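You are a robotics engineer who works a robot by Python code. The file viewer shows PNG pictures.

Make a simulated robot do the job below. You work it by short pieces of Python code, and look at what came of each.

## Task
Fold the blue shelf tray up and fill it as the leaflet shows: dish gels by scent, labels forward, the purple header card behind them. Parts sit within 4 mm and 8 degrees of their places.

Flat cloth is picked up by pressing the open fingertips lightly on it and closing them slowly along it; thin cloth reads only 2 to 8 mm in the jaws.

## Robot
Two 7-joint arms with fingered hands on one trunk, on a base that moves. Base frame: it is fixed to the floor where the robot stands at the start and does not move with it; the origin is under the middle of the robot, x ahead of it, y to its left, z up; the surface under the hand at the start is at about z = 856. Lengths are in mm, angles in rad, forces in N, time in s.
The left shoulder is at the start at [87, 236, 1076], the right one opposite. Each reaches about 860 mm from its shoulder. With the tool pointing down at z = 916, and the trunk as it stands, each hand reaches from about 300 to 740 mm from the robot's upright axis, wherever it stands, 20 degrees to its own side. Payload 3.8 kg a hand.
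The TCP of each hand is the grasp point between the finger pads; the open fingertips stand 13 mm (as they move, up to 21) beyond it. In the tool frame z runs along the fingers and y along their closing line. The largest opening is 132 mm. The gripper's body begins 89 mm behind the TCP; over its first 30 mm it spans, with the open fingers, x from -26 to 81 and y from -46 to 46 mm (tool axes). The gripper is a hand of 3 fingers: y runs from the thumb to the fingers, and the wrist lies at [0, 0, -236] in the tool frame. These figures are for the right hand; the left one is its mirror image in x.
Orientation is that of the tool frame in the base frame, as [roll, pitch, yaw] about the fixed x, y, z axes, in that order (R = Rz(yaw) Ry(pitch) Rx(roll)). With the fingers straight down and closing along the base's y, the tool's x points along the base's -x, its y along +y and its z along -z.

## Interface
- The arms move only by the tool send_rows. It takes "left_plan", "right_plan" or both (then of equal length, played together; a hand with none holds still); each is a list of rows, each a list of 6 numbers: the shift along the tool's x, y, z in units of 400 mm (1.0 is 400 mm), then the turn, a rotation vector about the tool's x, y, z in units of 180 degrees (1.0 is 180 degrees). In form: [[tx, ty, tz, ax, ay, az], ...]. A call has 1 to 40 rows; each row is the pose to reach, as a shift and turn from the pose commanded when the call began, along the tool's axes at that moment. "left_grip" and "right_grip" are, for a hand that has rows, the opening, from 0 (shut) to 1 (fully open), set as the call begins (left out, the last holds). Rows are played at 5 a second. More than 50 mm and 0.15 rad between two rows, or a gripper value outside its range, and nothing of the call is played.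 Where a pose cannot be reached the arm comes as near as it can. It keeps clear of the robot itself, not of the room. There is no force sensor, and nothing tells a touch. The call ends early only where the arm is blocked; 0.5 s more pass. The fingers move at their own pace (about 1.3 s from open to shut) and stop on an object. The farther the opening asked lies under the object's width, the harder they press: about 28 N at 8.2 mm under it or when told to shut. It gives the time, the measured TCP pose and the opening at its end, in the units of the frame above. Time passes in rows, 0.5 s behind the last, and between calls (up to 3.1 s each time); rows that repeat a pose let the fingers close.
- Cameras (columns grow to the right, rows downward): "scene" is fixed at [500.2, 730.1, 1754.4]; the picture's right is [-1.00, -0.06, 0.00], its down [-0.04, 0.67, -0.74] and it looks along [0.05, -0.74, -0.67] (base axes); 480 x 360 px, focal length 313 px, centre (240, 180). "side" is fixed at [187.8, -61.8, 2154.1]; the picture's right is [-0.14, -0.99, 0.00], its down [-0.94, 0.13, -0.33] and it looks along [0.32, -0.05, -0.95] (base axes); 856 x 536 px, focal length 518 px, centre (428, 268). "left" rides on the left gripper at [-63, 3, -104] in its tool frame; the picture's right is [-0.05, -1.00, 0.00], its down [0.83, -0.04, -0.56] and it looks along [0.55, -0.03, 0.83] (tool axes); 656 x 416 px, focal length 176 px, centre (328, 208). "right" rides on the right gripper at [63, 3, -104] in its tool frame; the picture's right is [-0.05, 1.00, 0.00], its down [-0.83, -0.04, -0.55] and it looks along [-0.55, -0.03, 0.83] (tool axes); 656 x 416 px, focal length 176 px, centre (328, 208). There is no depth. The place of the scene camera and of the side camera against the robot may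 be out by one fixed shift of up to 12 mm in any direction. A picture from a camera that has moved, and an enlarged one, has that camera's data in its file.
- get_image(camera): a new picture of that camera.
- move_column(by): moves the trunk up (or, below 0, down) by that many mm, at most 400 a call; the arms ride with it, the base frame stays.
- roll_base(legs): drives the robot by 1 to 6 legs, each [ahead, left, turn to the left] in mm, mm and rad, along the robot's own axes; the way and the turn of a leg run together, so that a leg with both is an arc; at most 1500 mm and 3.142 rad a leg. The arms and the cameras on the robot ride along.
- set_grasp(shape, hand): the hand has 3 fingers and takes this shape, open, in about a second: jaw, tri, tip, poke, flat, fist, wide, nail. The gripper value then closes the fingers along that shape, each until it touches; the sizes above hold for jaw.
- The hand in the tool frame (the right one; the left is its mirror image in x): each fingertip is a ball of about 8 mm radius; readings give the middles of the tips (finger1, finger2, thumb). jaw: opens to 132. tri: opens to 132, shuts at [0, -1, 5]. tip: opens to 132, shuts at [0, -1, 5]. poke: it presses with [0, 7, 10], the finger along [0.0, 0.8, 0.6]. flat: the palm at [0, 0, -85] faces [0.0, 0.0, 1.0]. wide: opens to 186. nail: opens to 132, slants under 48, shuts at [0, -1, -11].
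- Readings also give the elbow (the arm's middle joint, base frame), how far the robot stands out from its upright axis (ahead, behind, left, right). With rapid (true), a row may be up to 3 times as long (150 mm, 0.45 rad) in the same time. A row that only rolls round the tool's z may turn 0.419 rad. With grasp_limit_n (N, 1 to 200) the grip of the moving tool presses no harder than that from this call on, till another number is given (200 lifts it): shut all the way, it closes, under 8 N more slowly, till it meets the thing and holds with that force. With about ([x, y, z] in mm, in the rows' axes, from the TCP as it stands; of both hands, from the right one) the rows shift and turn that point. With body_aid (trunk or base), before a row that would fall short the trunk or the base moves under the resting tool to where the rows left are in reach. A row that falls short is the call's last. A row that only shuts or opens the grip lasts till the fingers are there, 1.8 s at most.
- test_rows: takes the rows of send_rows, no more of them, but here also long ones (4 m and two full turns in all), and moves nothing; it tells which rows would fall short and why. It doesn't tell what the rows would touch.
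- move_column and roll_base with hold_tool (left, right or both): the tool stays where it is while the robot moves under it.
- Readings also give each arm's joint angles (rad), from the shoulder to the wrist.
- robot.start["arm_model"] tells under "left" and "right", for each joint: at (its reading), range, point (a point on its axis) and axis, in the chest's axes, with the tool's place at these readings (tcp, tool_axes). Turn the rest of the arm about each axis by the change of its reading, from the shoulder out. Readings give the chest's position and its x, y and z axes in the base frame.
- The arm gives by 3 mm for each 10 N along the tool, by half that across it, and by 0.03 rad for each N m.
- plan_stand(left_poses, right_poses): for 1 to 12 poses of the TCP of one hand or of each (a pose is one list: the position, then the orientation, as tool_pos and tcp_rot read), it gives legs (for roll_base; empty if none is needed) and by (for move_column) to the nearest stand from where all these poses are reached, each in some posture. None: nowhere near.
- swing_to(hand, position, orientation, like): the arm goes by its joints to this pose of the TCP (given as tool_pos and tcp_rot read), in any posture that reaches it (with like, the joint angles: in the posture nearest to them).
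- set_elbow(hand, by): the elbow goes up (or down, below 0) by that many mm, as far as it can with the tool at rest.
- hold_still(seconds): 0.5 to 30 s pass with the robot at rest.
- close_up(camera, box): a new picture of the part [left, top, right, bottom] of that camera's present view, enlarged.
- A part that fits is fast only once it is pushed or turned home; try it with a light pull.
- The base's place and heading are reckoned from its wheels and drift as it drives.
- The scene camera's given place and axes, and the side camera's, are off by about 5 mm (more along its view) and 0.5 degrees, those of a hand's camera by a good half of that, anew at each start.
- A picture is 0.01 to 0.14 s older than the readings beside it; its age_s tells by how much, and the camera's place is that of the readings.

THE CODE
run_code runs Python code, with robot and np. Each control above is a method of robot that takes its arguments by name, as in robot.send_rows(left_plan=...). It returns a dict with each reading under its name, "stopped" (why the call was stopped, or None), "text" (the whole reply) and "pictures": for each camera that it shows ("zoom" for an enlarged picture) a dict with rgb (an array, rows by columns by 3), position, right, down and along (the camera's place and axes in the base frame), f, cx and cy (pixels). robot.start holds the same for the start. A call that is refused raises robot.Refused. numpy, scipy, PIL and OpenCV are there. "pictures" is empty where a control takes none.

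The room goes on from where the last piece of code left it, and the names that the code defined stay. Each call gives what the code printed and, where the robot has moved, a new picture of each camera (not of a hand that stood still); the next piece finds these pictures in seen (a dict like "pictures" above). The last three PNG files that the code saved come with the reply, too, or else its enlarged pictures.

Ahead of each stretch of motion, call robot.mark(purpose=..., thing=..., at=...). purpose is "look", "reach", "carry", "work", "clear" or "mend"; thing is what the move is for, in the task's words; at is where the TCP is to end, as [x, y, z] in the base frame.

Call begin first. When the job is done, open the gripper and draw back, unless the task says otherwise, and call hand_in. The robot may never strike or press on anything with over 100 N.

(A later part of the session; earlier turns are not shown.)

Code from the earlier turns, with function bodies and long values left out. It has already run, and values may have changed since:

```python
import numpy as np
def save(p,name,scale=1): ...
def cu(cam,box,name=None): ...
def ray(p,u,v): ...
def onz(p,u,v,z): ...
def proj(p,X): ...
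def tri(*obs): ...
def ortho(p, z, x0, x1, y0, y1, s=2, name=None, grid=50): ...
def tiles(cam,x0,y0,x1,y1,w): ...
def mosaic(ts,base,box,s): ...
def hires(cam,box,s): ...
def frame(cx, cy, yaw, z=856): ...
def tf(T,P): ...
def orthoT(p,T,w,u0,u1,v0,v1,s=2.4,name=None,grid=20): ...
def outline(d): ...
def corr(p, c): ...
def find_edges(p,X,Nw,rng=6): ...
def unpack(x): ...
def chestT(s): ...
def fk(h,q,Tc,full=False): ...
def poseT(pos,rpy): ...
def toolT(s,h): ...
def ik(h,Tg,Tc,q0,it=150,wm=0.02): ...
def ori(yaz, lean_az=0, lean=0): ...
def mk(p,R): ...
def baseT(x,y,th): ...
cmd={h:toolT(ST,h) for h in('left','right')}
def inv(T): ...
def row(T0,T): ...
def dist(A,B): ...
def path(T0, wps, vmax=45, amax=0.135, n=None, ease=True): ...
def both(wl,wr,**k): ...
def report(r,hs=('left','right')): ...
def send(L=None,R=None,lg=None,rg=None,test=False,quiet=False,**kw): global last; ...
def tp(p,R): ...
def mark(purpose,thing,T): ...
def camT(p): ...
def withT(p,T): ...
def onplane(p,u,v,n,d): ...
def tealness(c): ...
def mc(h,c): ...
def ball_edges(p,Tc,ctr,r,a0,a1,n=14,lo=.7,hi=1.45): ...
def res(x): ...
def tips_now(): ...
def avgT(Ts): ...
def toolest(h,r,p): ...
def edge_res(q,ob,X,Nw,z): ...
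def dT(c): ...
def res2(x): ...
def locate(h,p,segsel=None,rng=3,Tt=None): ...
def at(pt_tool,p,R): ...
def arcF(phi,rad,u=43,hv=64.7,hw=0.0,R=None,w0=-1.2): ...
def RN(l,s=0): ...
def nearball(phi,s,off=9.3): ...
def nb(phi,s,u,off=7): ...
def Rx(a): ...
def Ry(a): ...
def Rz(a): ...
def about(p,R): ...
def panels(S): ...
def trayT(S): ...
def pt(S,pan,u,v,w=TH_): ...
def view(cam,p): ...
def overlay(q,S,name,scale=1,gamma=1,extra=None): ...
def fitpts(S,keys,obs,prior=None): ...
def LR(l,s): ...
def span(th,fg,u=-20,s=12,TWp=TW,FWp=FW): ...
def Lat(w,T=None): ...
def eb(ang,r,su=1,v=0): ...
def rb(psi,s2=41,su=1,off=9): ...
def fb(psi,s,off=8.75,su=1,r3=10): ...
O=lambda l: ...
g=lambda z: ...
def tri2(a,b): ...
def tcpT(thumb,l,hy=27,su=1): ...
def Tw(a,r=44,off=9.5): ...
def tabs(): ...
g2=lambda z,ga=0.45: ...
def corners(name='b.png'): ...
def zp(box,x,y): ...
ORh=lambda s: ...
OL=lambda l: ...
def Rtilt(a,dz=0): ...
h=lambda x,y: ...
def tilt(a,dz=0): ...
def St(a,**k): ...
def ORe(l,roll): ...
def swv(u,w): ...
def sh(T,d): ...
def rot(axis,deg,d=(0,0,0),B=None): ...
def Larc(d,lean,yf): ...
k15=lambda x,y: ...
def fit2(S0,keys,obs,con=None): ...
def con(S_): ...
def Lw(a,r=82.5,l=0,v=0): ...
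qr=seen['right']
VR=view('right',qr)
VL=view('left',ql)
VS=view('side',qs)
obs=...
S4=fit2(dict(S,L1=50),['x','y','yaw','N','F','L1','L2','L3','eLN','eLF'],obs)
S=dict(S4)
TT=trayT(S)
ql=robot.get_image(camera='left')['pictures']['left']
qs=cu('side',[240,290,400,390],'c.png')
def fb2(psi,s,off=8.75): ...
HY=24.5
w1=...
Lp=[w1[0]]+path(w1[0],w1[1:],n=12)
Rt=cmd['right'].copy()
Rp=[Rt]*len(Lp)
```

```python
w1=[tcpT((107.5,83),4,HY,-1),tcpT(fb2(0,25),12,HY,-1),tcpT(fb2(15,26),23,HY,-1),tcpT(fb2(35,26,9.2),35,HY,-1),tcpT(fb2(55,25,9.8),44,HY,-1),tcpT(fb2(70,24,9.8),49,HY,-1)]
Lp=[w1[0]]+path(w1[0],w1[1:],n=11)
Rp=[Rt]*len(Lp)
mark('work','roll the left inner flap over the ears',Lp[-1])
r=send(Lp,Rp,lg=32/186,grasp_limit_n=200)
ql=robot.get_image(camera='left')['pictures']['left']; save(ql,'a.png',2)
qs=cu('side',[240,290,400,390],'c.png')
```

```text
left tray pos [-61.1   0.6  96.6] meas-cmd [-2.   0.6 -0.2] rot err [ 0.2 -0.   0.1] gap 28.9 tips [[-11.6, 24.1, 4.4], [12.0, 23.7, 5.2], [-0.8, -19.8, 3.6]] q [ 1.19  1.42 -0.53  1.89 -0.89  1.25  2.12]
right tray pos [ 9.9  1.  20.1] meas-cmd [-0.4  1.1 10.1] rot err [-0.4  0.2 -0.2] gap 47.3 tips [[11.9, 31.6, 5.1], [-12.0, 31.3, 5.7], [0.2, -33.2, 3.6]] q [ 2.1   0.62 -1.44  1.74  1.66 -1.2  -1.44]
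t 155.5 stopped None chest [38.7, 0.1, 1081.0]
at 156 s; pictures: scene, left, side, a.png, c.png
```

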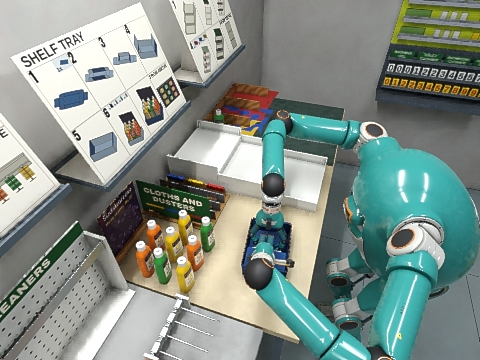

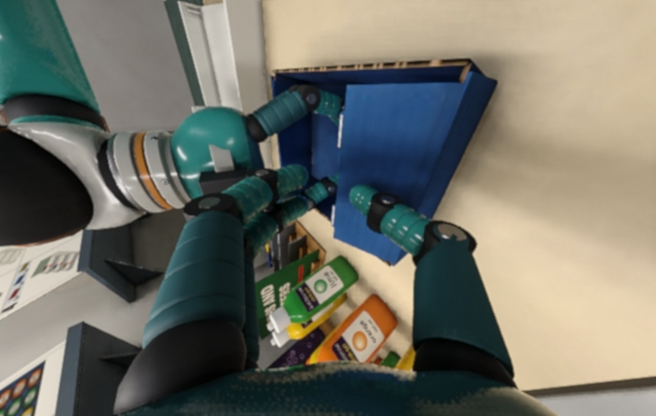

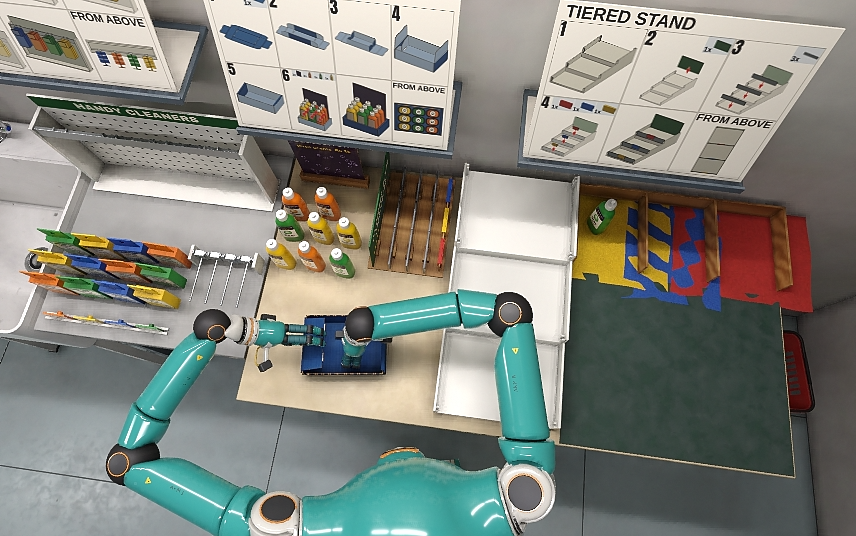

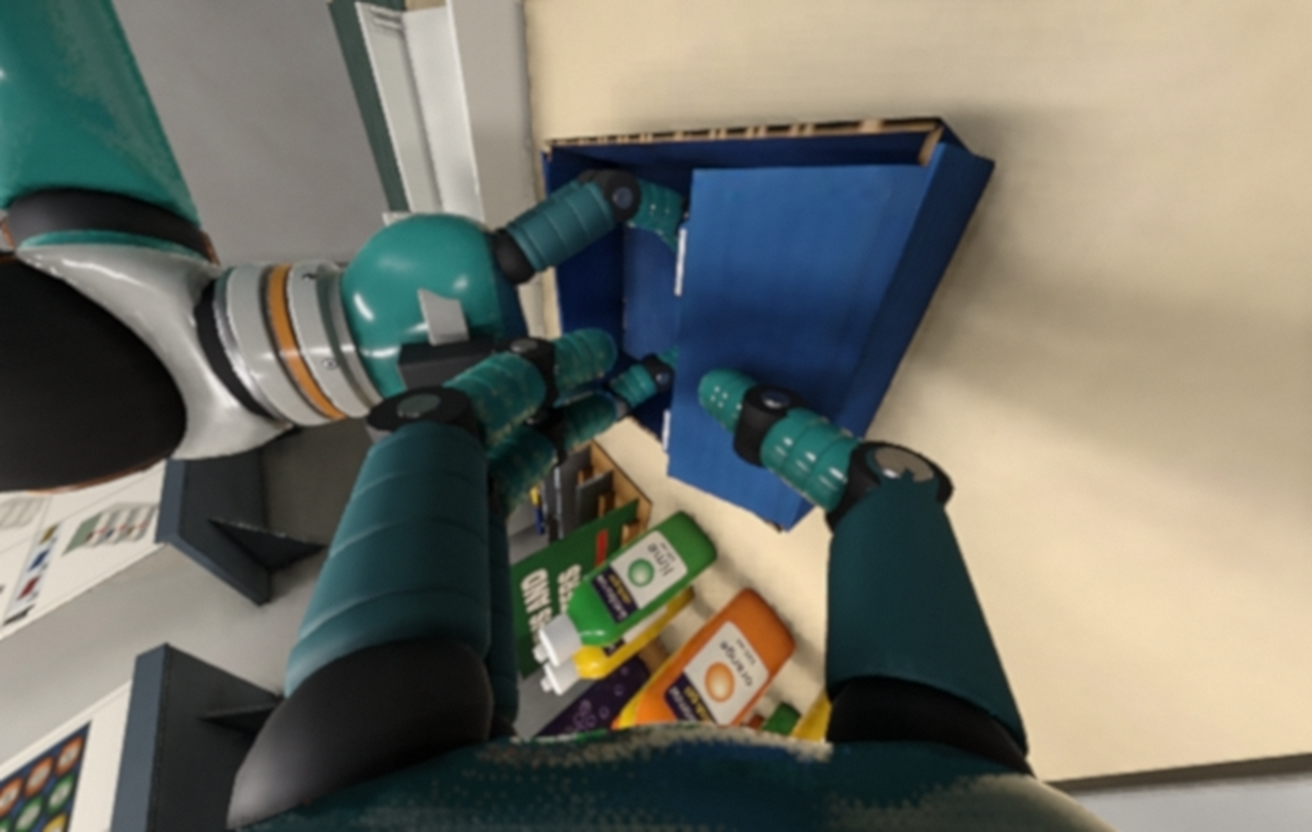

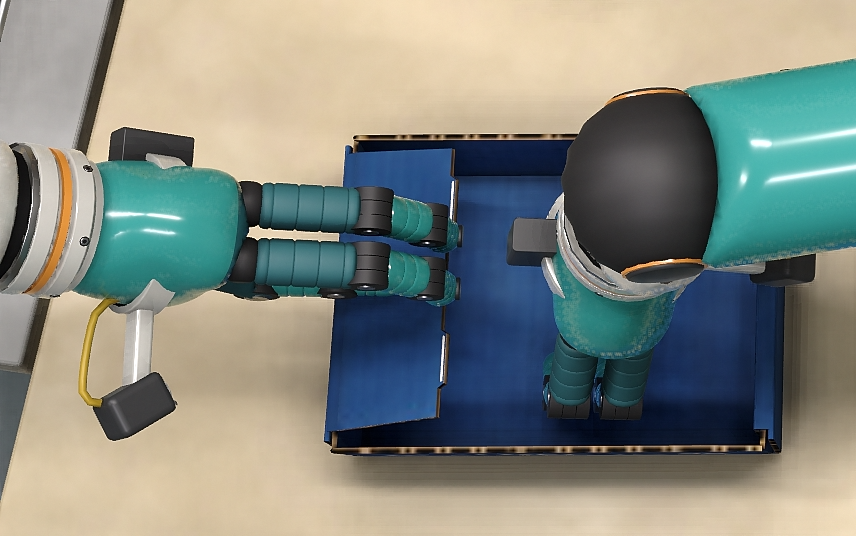

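```python
w2=[tcpT((85,72),54,HY,-1),tcpT((96,69),56,HY,-1),tcpT((104,63.5),56,HY,-1),tcpT((107.5,55),54,HY,-1),tcpT((107.3,47),48,HY,-1),tcpT((107,45.5),34,HY,-1),tp((-85,0,57),OL(19))]
Lp=path(cmd['left'],w2,n=17)
print([tf(inv(TT),T[:3,3]).round(0).tolist() for T in Lp])
mark('work','roll the left inner flap over the ears',Lp[-1])
r=send(Lp,None)
ql=robot.get_image(camera='left')['pictures']['left']; save(ql,'a.png',2)
qr=robot.get_image(camera='right')['pictures']['right']
qzr=cu('right',[248,200,408,340],'b.png')
qs=cu('side',[240,290,400,390],'c.png')
```

```text
[[-62.0, 0.0, 96.0], [-72.0, 0.0, 95.0], [-87.0, 0.0, 91.0], [-96.0, 0.0, 79.0], [-96.0, 0.0, 72.0], [-94.0, 0.0, 69.0], [-93.0, 0.0, 67.0], [-92.0, 0.0, 65.0], [-91.0, 0.0, 64.0], [-90.0, 0.0, 64.0], [-89.0, 0.0, 63.0], [-88.0, 0.0, 62.0], [-87.0, 0.0, 61.0], [-87.0, 0.0, 60.0], [-86.0, 0.0, 59.0], [-85.0, 0.0, 57.0], [-85.0, 0.0, 57.0]]
left tray pos [-86.9   0.3  57.6] meas-cmd [-1.9  0.3  0.6] rot err [ 0.1  0.8 -0.2] gap 60.0 tips [[-11.6, 24.1, 4.4], [12.0, 23.7, 5.2], [0.1, -59.7, 4.9]] q [ 1.47  1.35 -0.74  1.99 -1.31  1.52  2.44]
t 159.6 stopped None chest [38.6, 0.1, 1080.7]
at 161 s; pictures: scene, right, left, side, a.png, b.png, c.png
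```

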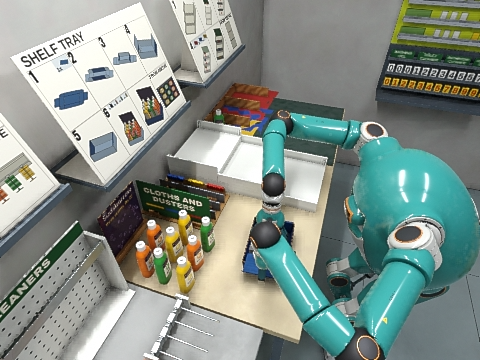

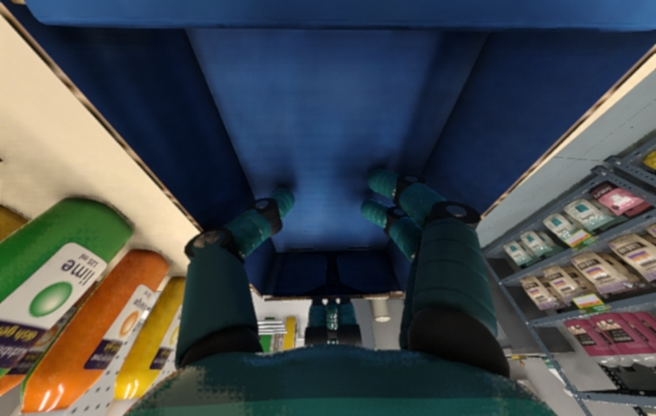

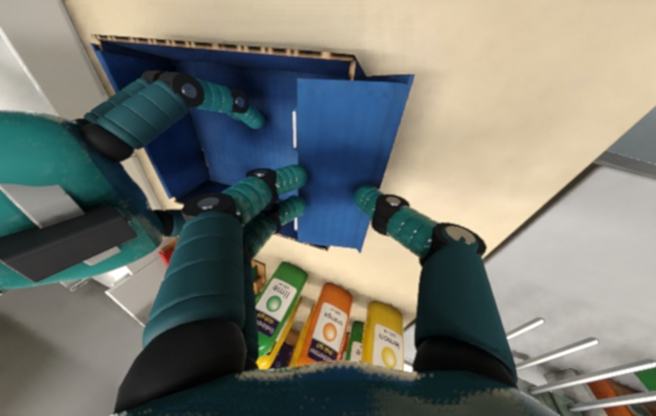

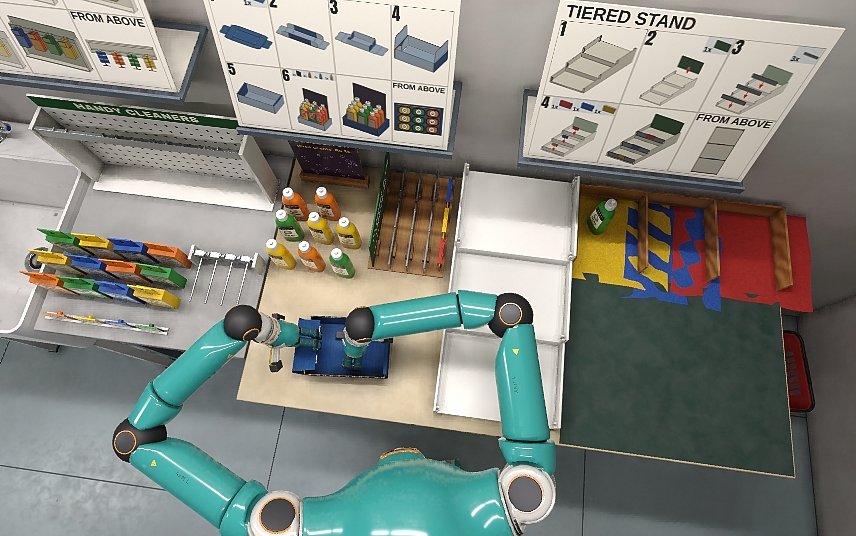

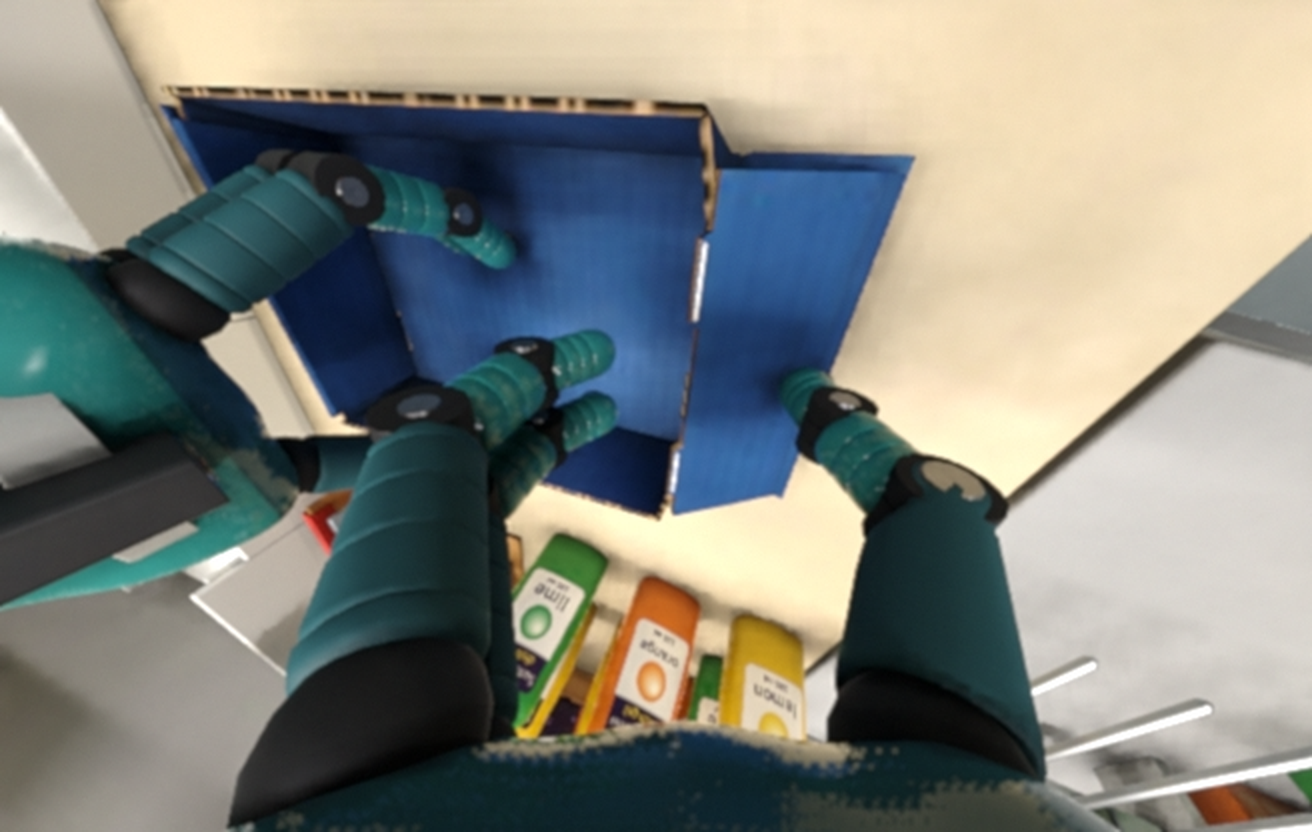

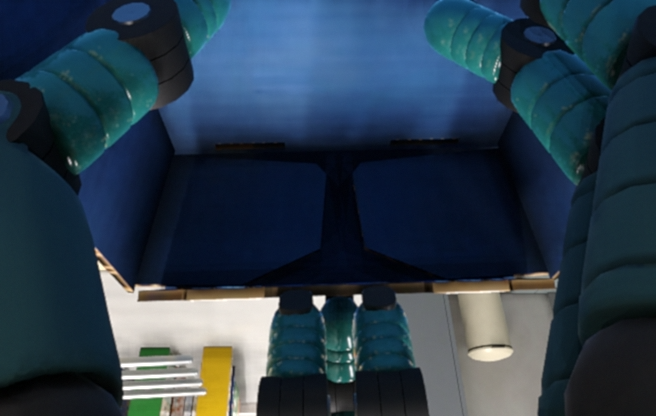

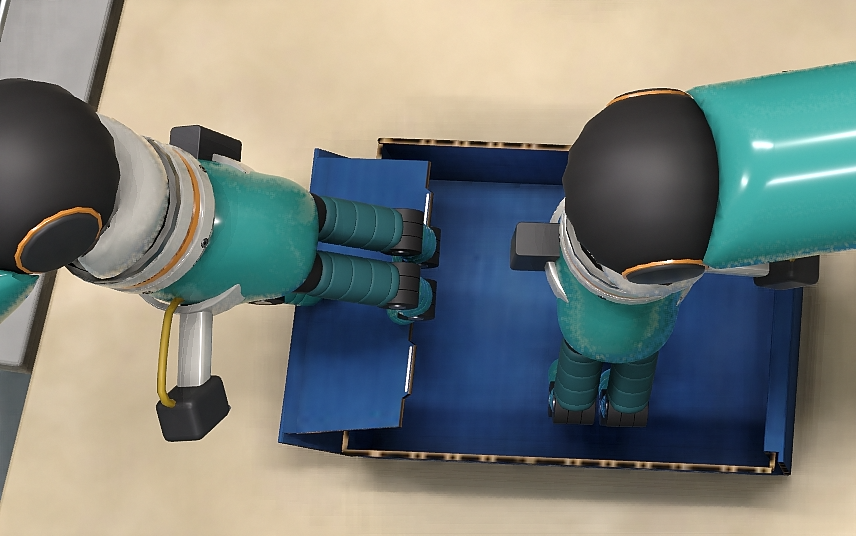

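```python
r=robot.get_image(camera='left'); ql=r['pictures']['left']; print(r['text'][:900])
save(ql,'a.png',2)
qzr=cu('right',[248,200,408,340],'b.png')
qs=cu('side',[240,290,400,390],'c.png')
print(tips_now())
```

```text
taken
{'left': array([[440., 167., 910.],
       [463., 162., 910.],
       [458., 212., 897.]]), 'right': array([[405.,  90., 852.],
       [412., 112., 859.],
       [475.,  92., 857.]])}
at 161 s; pictures: scene, side, a.png, b.png, c.png
```

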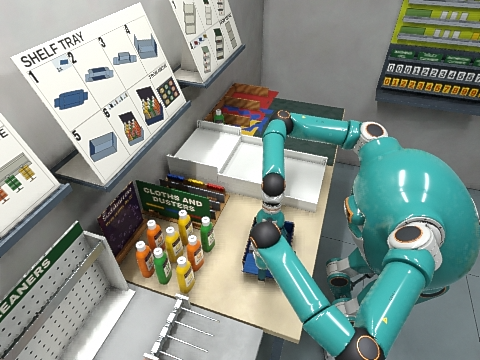

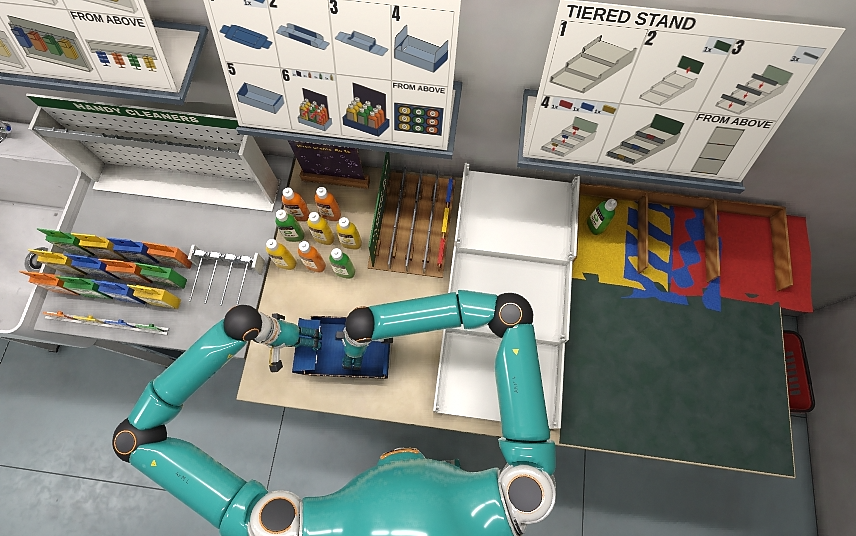

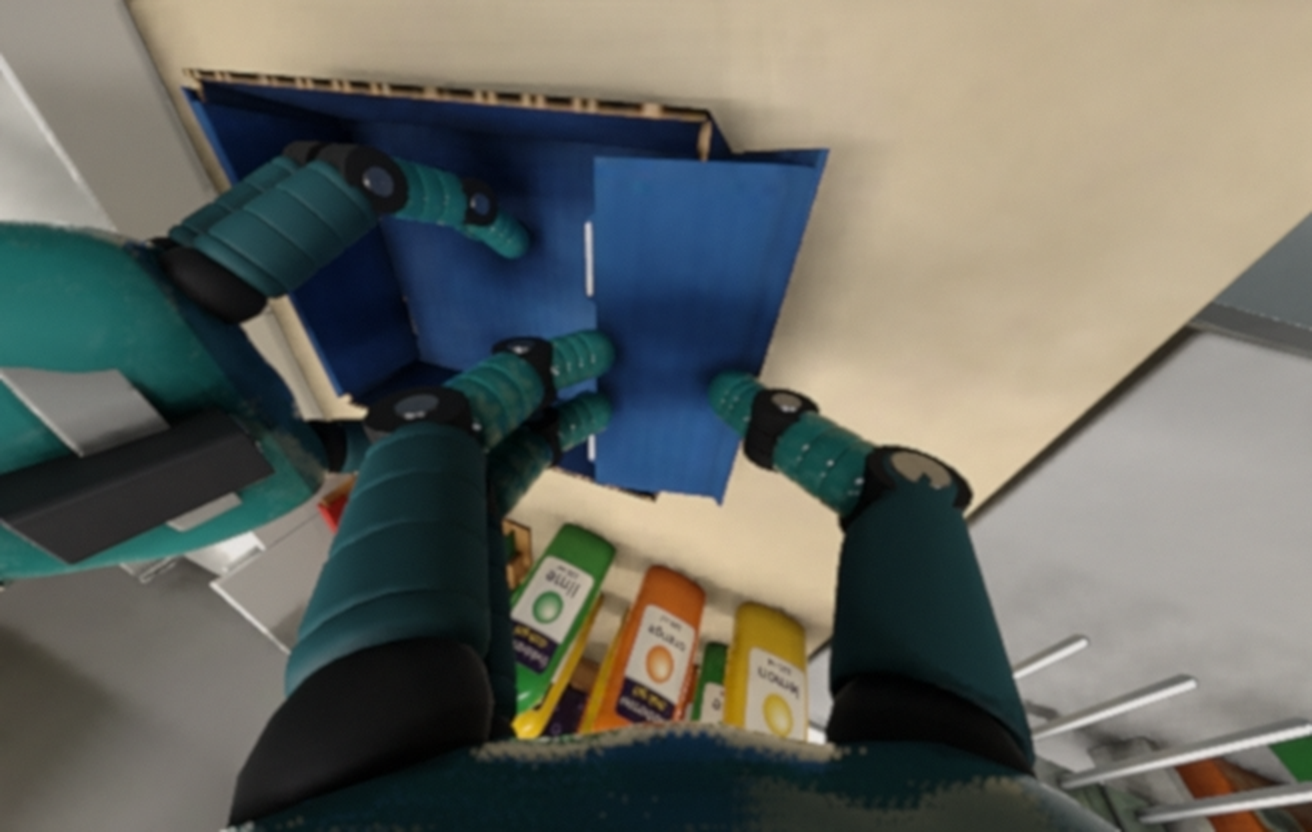

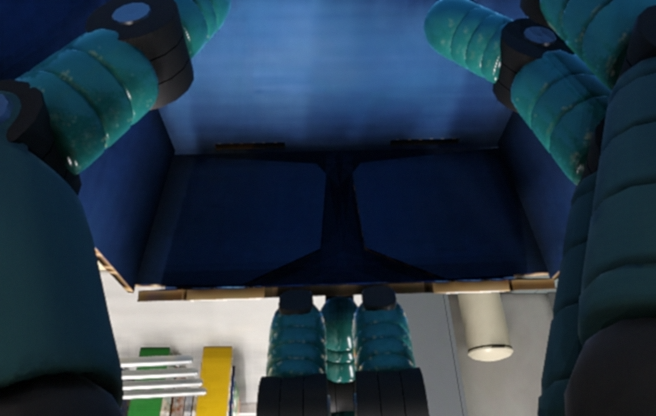

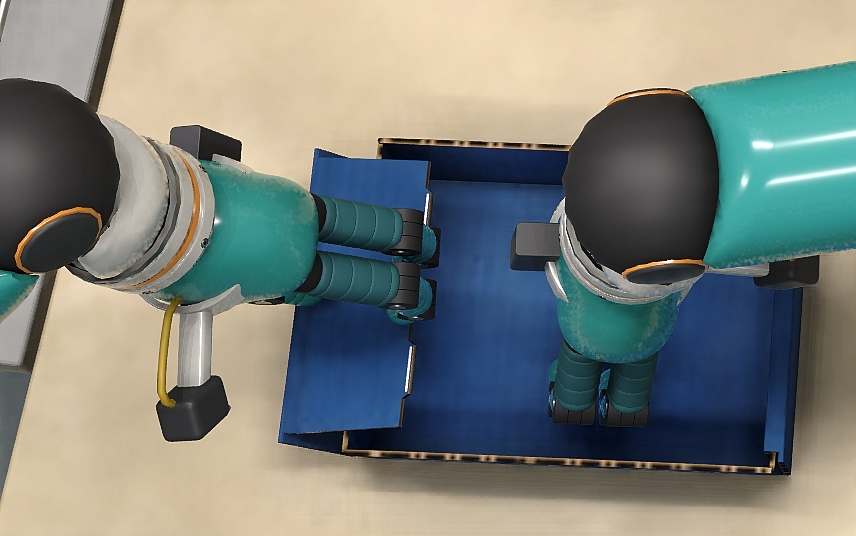

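```python
VR=view('right',qzr); VL=view('left',ql); VS=view('side',qs)
obs=[(VS,'N',(-95.5,-118.4),(343,452)),(VS,'F',(-95.5,118.4),(379,142)),(VS,'N',(95.5,-118.4),(775,469)),
(VS,'L1',(-151.5,-67,0),(278,442)),(VS,'L1',(-151.5,67,0),(315,149)),(VS,'L3',(-209.2,-59.8,0),(401,426)),(VS,'L3',(-209.2,59.8,0),(429,161)),
(VL,'L1',(-151.5,-67,0),h(828,149)),(VL,'L3',(-209.2,-59.8,0),h(595,158)),(VL,'N',(-95.5,-118.4),h(707,118)),(VL,'L3',(-209.2,59.8,0),h(596,484)),(VL,'L1',(-151.5,67,0),h(722,503)),
(VL,'L1',(-97.5,-67),h(735,152)),(VL,'F',(-95.5,118.4),h(655,494)),
(VR,'base',(-89.4,48.3),(216,144)),(VR,'base',(-89.4,-48.3),(458,138)),(VR,'F',(-95.5,118.4),(135,285)),(VR,'N',(-95.5,-118.4),(552,277)),(VR,'L3',(-209.2,59.8,0),(138,300))]
S5=fit2(dict(S,L1=55,L2=90,L3=10),['x','y','yaw','N','F','L1','L2','L3'],obs)
overlay(VR,S5,'a.png',2,0.6); overlay(VL,S5,'b.png',2,0.6); overlay(VS,S5,'c.png',1,0.7)
T5=trayT(S5); P=panels(S5)
for pn,pt in [('L1',(-151.5,0,0)),('L2',(-158.5,0,0)),('L3',(-209.2,0,0)),('L3',(-209.2,0,2.6))]:
    print(pn, tf(P[pn][0],np.array(pt,float)).round(1))
tn=tips_now()
for k in tn: print(k,[tf(inv(T5),p).round(1) for p in tn[k]])
print((inv(T5)@cmd['left']).round(2)); print((inv(T5)@cmd['right']).round(2))
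```

```text
{'x': 437.52, 'y': 98.95, 'yaw': -10.62, 'N': 83.93, 'F': 83.89, 'R1': 90.0, 'eRF': 90.0, 'eRN': 90.0, 'R2': 90.0, 'R3': 90.0, 'z': 850.7, 'ry': 0.0, 'eLN': 81.09, 'eLF': 81.66, 'L1': 59.29, 'L2': 104.55, 'L3': 1.02} [1.5 2.  1.7 1.3 1.2 2.  1.2 2.  3.6 0.7 5.  6.3 0.6 8.4 4.5 6.8 3.9 4.8 3.9]
L1 [-125.8    0.    46.9]
L2 [-118.6    0.    50.1]
L3 [-69.6   0.   63.4]
L3 [-69.    0.   60.9]
left [array([-67.3, -10.1,  59.3]), array([-66.7,  13.4,  59.3]), array([-114.9,   -0.7,   46.3])]
right [array([ 14.8, -30.3,   1.3]), array([ -8.1, -27.5,   8.3]), array([-0.1, 38.1,  6.3])]
[[ -0.05   0.94   0.33 -93.24]
 [  1.     0.05   0.02   0.4 ]
 [ -0.     0.33  -0.95  57.  ]
 [  0.     0.     0.     1.  ]]
[[ 0.97  0.05 -0.24  1.92]
 [ 0.05 -1.   -0.01  4.97]
 [-0.24  0.   -0.97 10.  ]
 [ 0.    0.    0.    1.  ]]
at 161 s; pictures: scene, side, a.png, b.png, c.png
```

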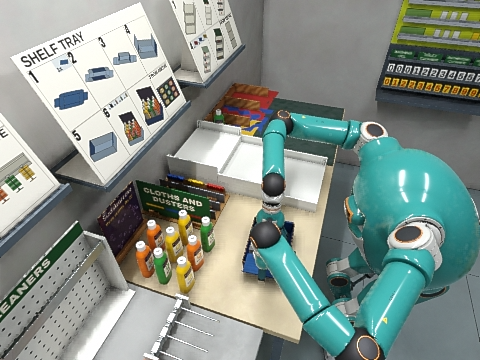

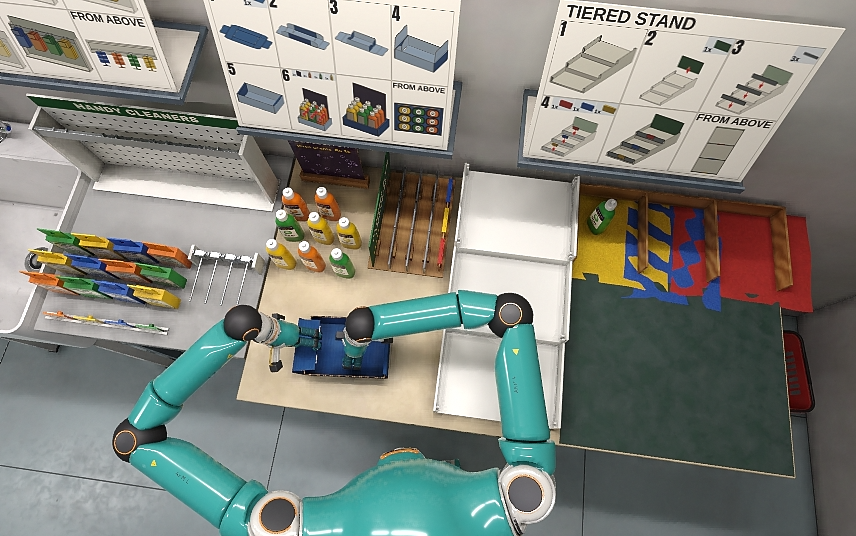

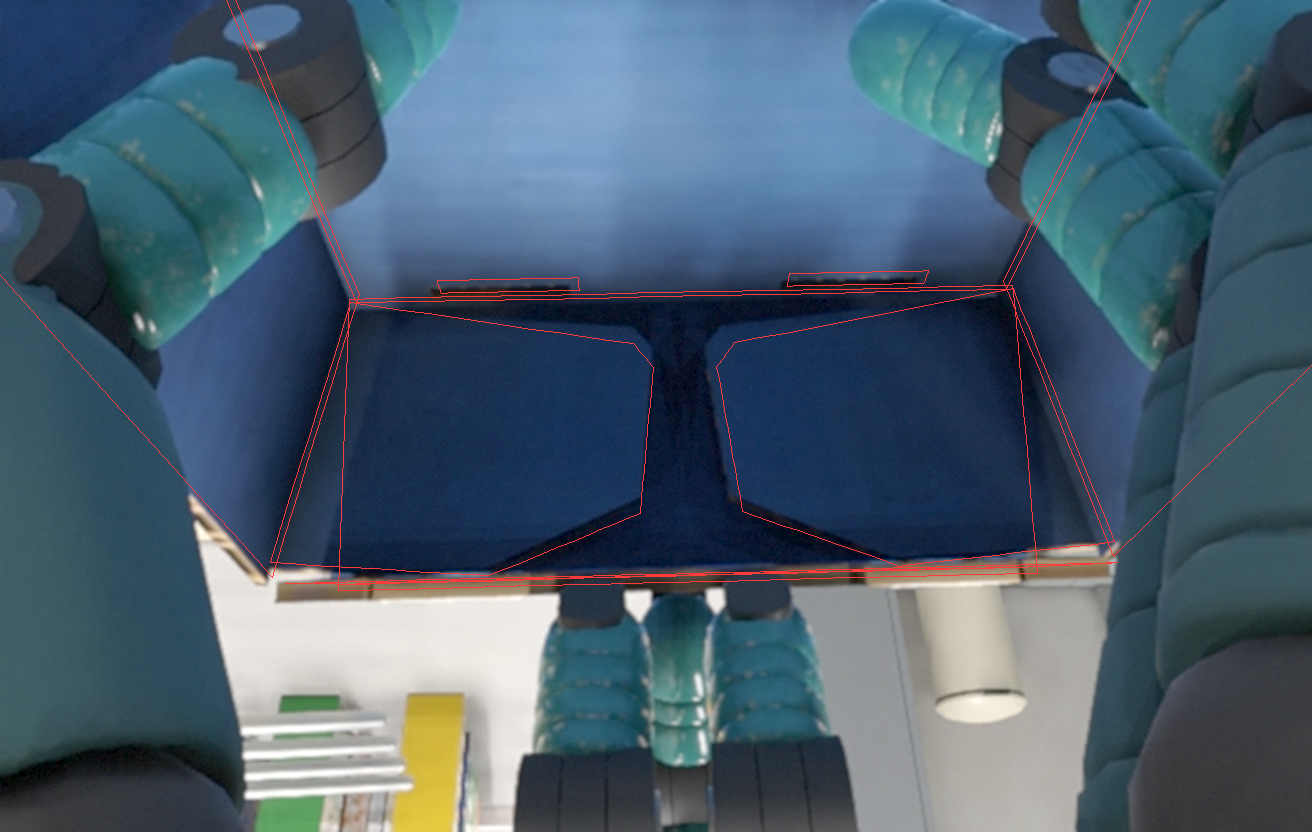

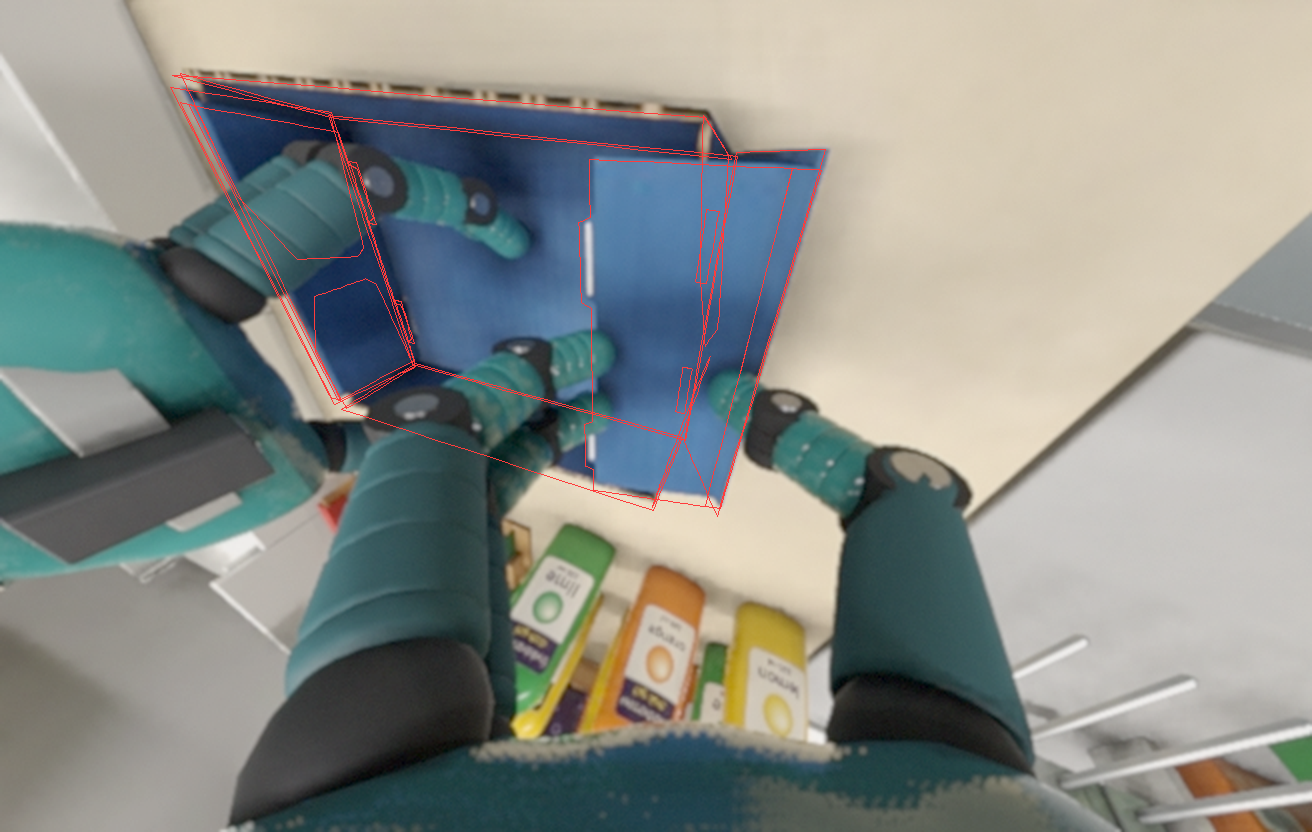

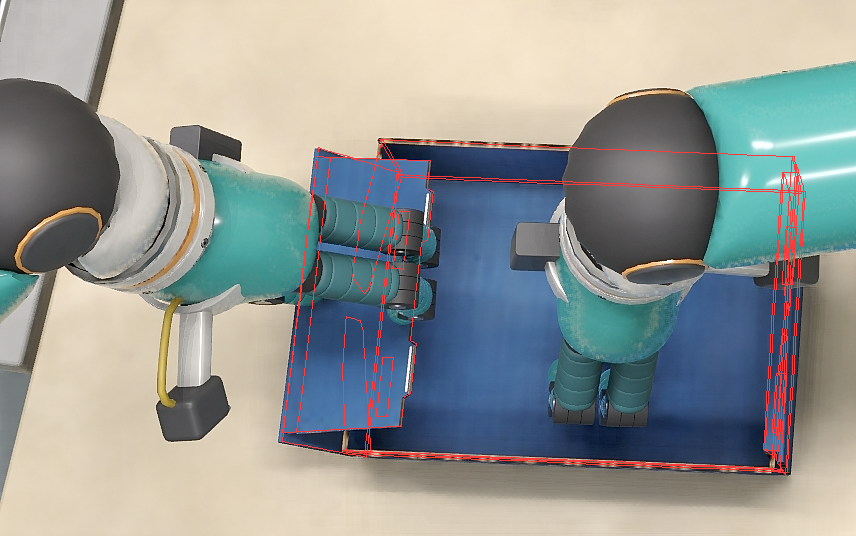

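```python
r=robot.hold_still(seconds=0.5); last=r
TT=T5; S=dict(S5)
report(r)
TL=toolT(r,'left') if True else None
print((inv(TT)@TL).round(2))
for p in r['left_fingertips']: print(tf(inv(TT)@TL,np.array(p)).round(1))
TR=toolT(r,'right')
for p in r['right_fingertips']: print(tf(inv(TT)@TR,np.array(p)).round(1))
qc=cu('scene',[235,225,305,290],'a.png')
qzl=cu('left',[270,150,430,270],'b.png')
```

```text
left tray pos [-97.1  -0.   68.6] meas-cmd [-3.9 -0.4 11.6] rot err [0.6 1.1 0. ] gap 35.2 tips [[-11.6, 24.1, 4.4], [11.8, 25.4, 5.7], [-0.3, -23.8, 2.2]] q [ 1.48  1.36 -0.74  1.99 -1.3   1.54  2.44]
right tray pos [ 4.6  2.8 20. ] meas-cmd [ 2.7 -2.2 10. ] rot err [-0.9 -0.3  0.3] gap 48.9 tips [[12.0, 34.8, 5.0], [-12.0, 31.3, 5.7], [0.2, -33.2, 3.6]] q [ 2.1   0.62 -1.44  1.74  1.68 -1.2  -1.44]
t 161.6 stopped None chest [36.9, -0.4, 1080.8]
[[ -0.05   0.95   0.31 -97.11]
 [  1.     0.04   0.03  -0.02]
 [  0.01   0.31  -0.95  68.6 ]
 [  0.     0.     0.     1.  ]]
[-72.3 -10.4  71.7]
[-71.8  13.   71.1]
[-119.    -1.3   59.2]
[ 17.1 -31.5  12.9]
[ -6.6 -29.3  17.8]
[ 2.1 35.8 15.9]
at 162 s; pictures: scene, side, a.png, b.png
```

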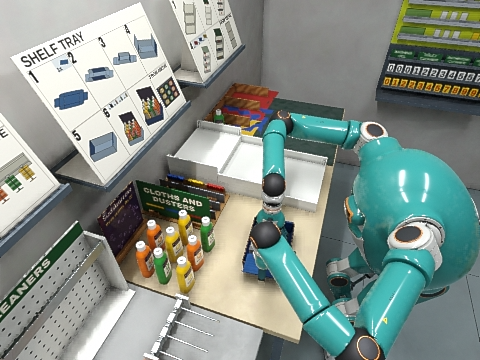

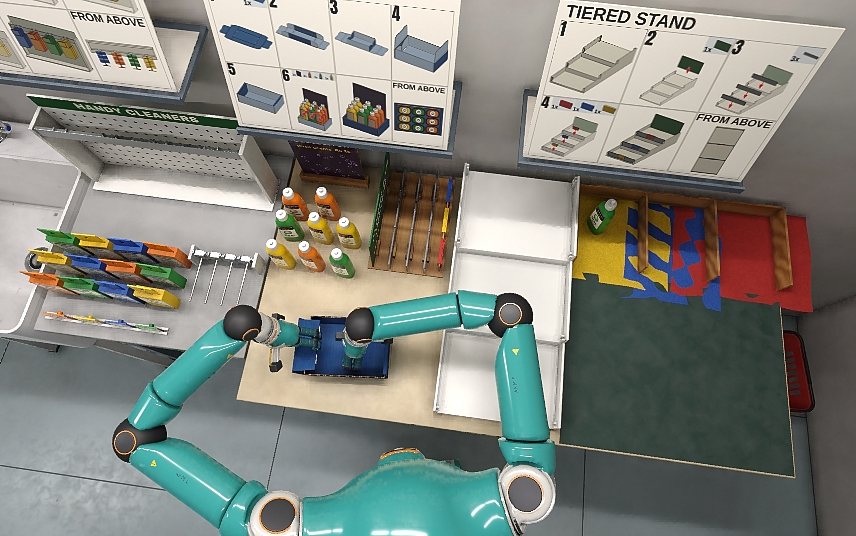

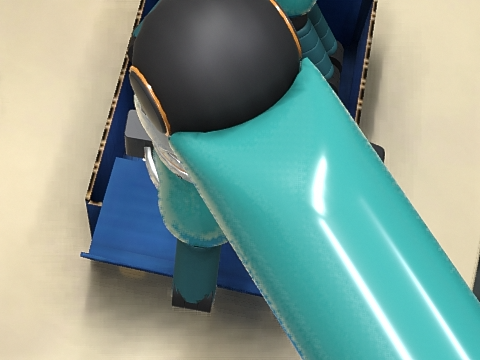

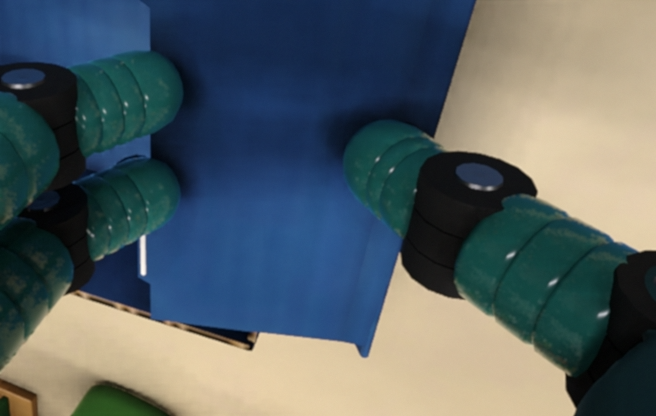

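```python
qz=cu('right',[300,280,360,318])
im=np.asarray(qz['rgb']).astype(float)/255
from PIL import Image
Image.fromarray((im**0.5*255).astype('uint8')).resize((1312,832),Image.LANCZOS).save('a.png')
VZ=view('right',qz); print(tf(inv(TT),np.array(VZ['position'])))
qz2=cu('side',[300,325,335,360],'b.png')
```

```text
[ 92.32   6.17 106.25]
at 162 s; pictures: a.png, b.png
```

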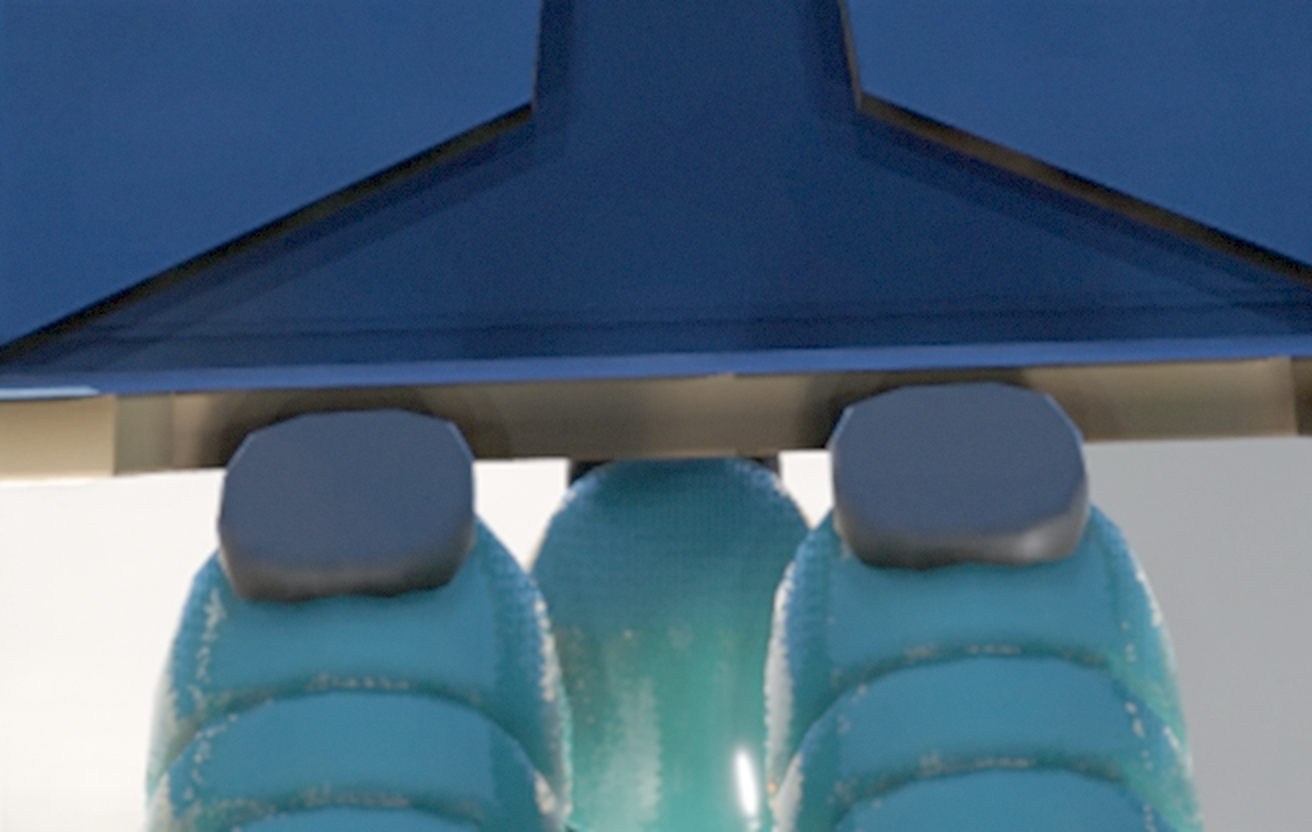

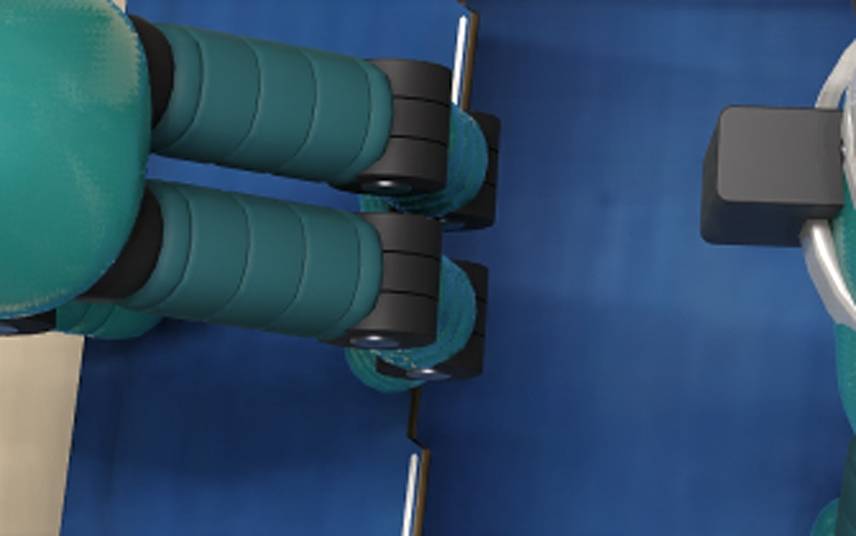

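```python
def fT(f,l,hy,v=0):
    R=OL(l); p=np.array([f[0],v,f[1]])-R@np.array([0,hy,4.7])
    return tp(p,R)
print(tf(inv(TT)@cmd['left'],np.array([0,24.5,4.7])))
Lp=path(cmd['left'],[fT((-70.5,69),14,24.5),fT((-67,71),3,24.5)],n=5)
mark('mend','left inner flap: lift the thumb off it',Lp[-1])
r=send(Lp,None)
ql=robot.get_image(camera='left')['pictures']['left']; save(ql,'a.png',2)
qz=cu('right',[290,265,370,330]); Image.fromarray((((np.asarray(qz['rgb'])/255.)**0.5)*255).astype('uint8')).save('b.png')
qs=cu('side',[240,290,400,390],'c.png')
```

```text
[-68.58   1.61  60.53]
left tray pos [-90.5  -0.9  73.3] meas-cmd [ 1.2 -0.9 -1.1] rot err [0.2 0.3 0.2] gap 30.6 tips [[-12.0, 24.7, 5.9], [12.2, 23.7, 6.9], [0.6, -25.3, 3.7]] q [ 1.66  1.23 -0.86  2.02 -1.44  1.76  2.58]
t 163.8 stopped None chest [38.3, -0.6, 1080.6]
at 164 s; pictures: scene, left, side, a.png, b.png, c.png
```

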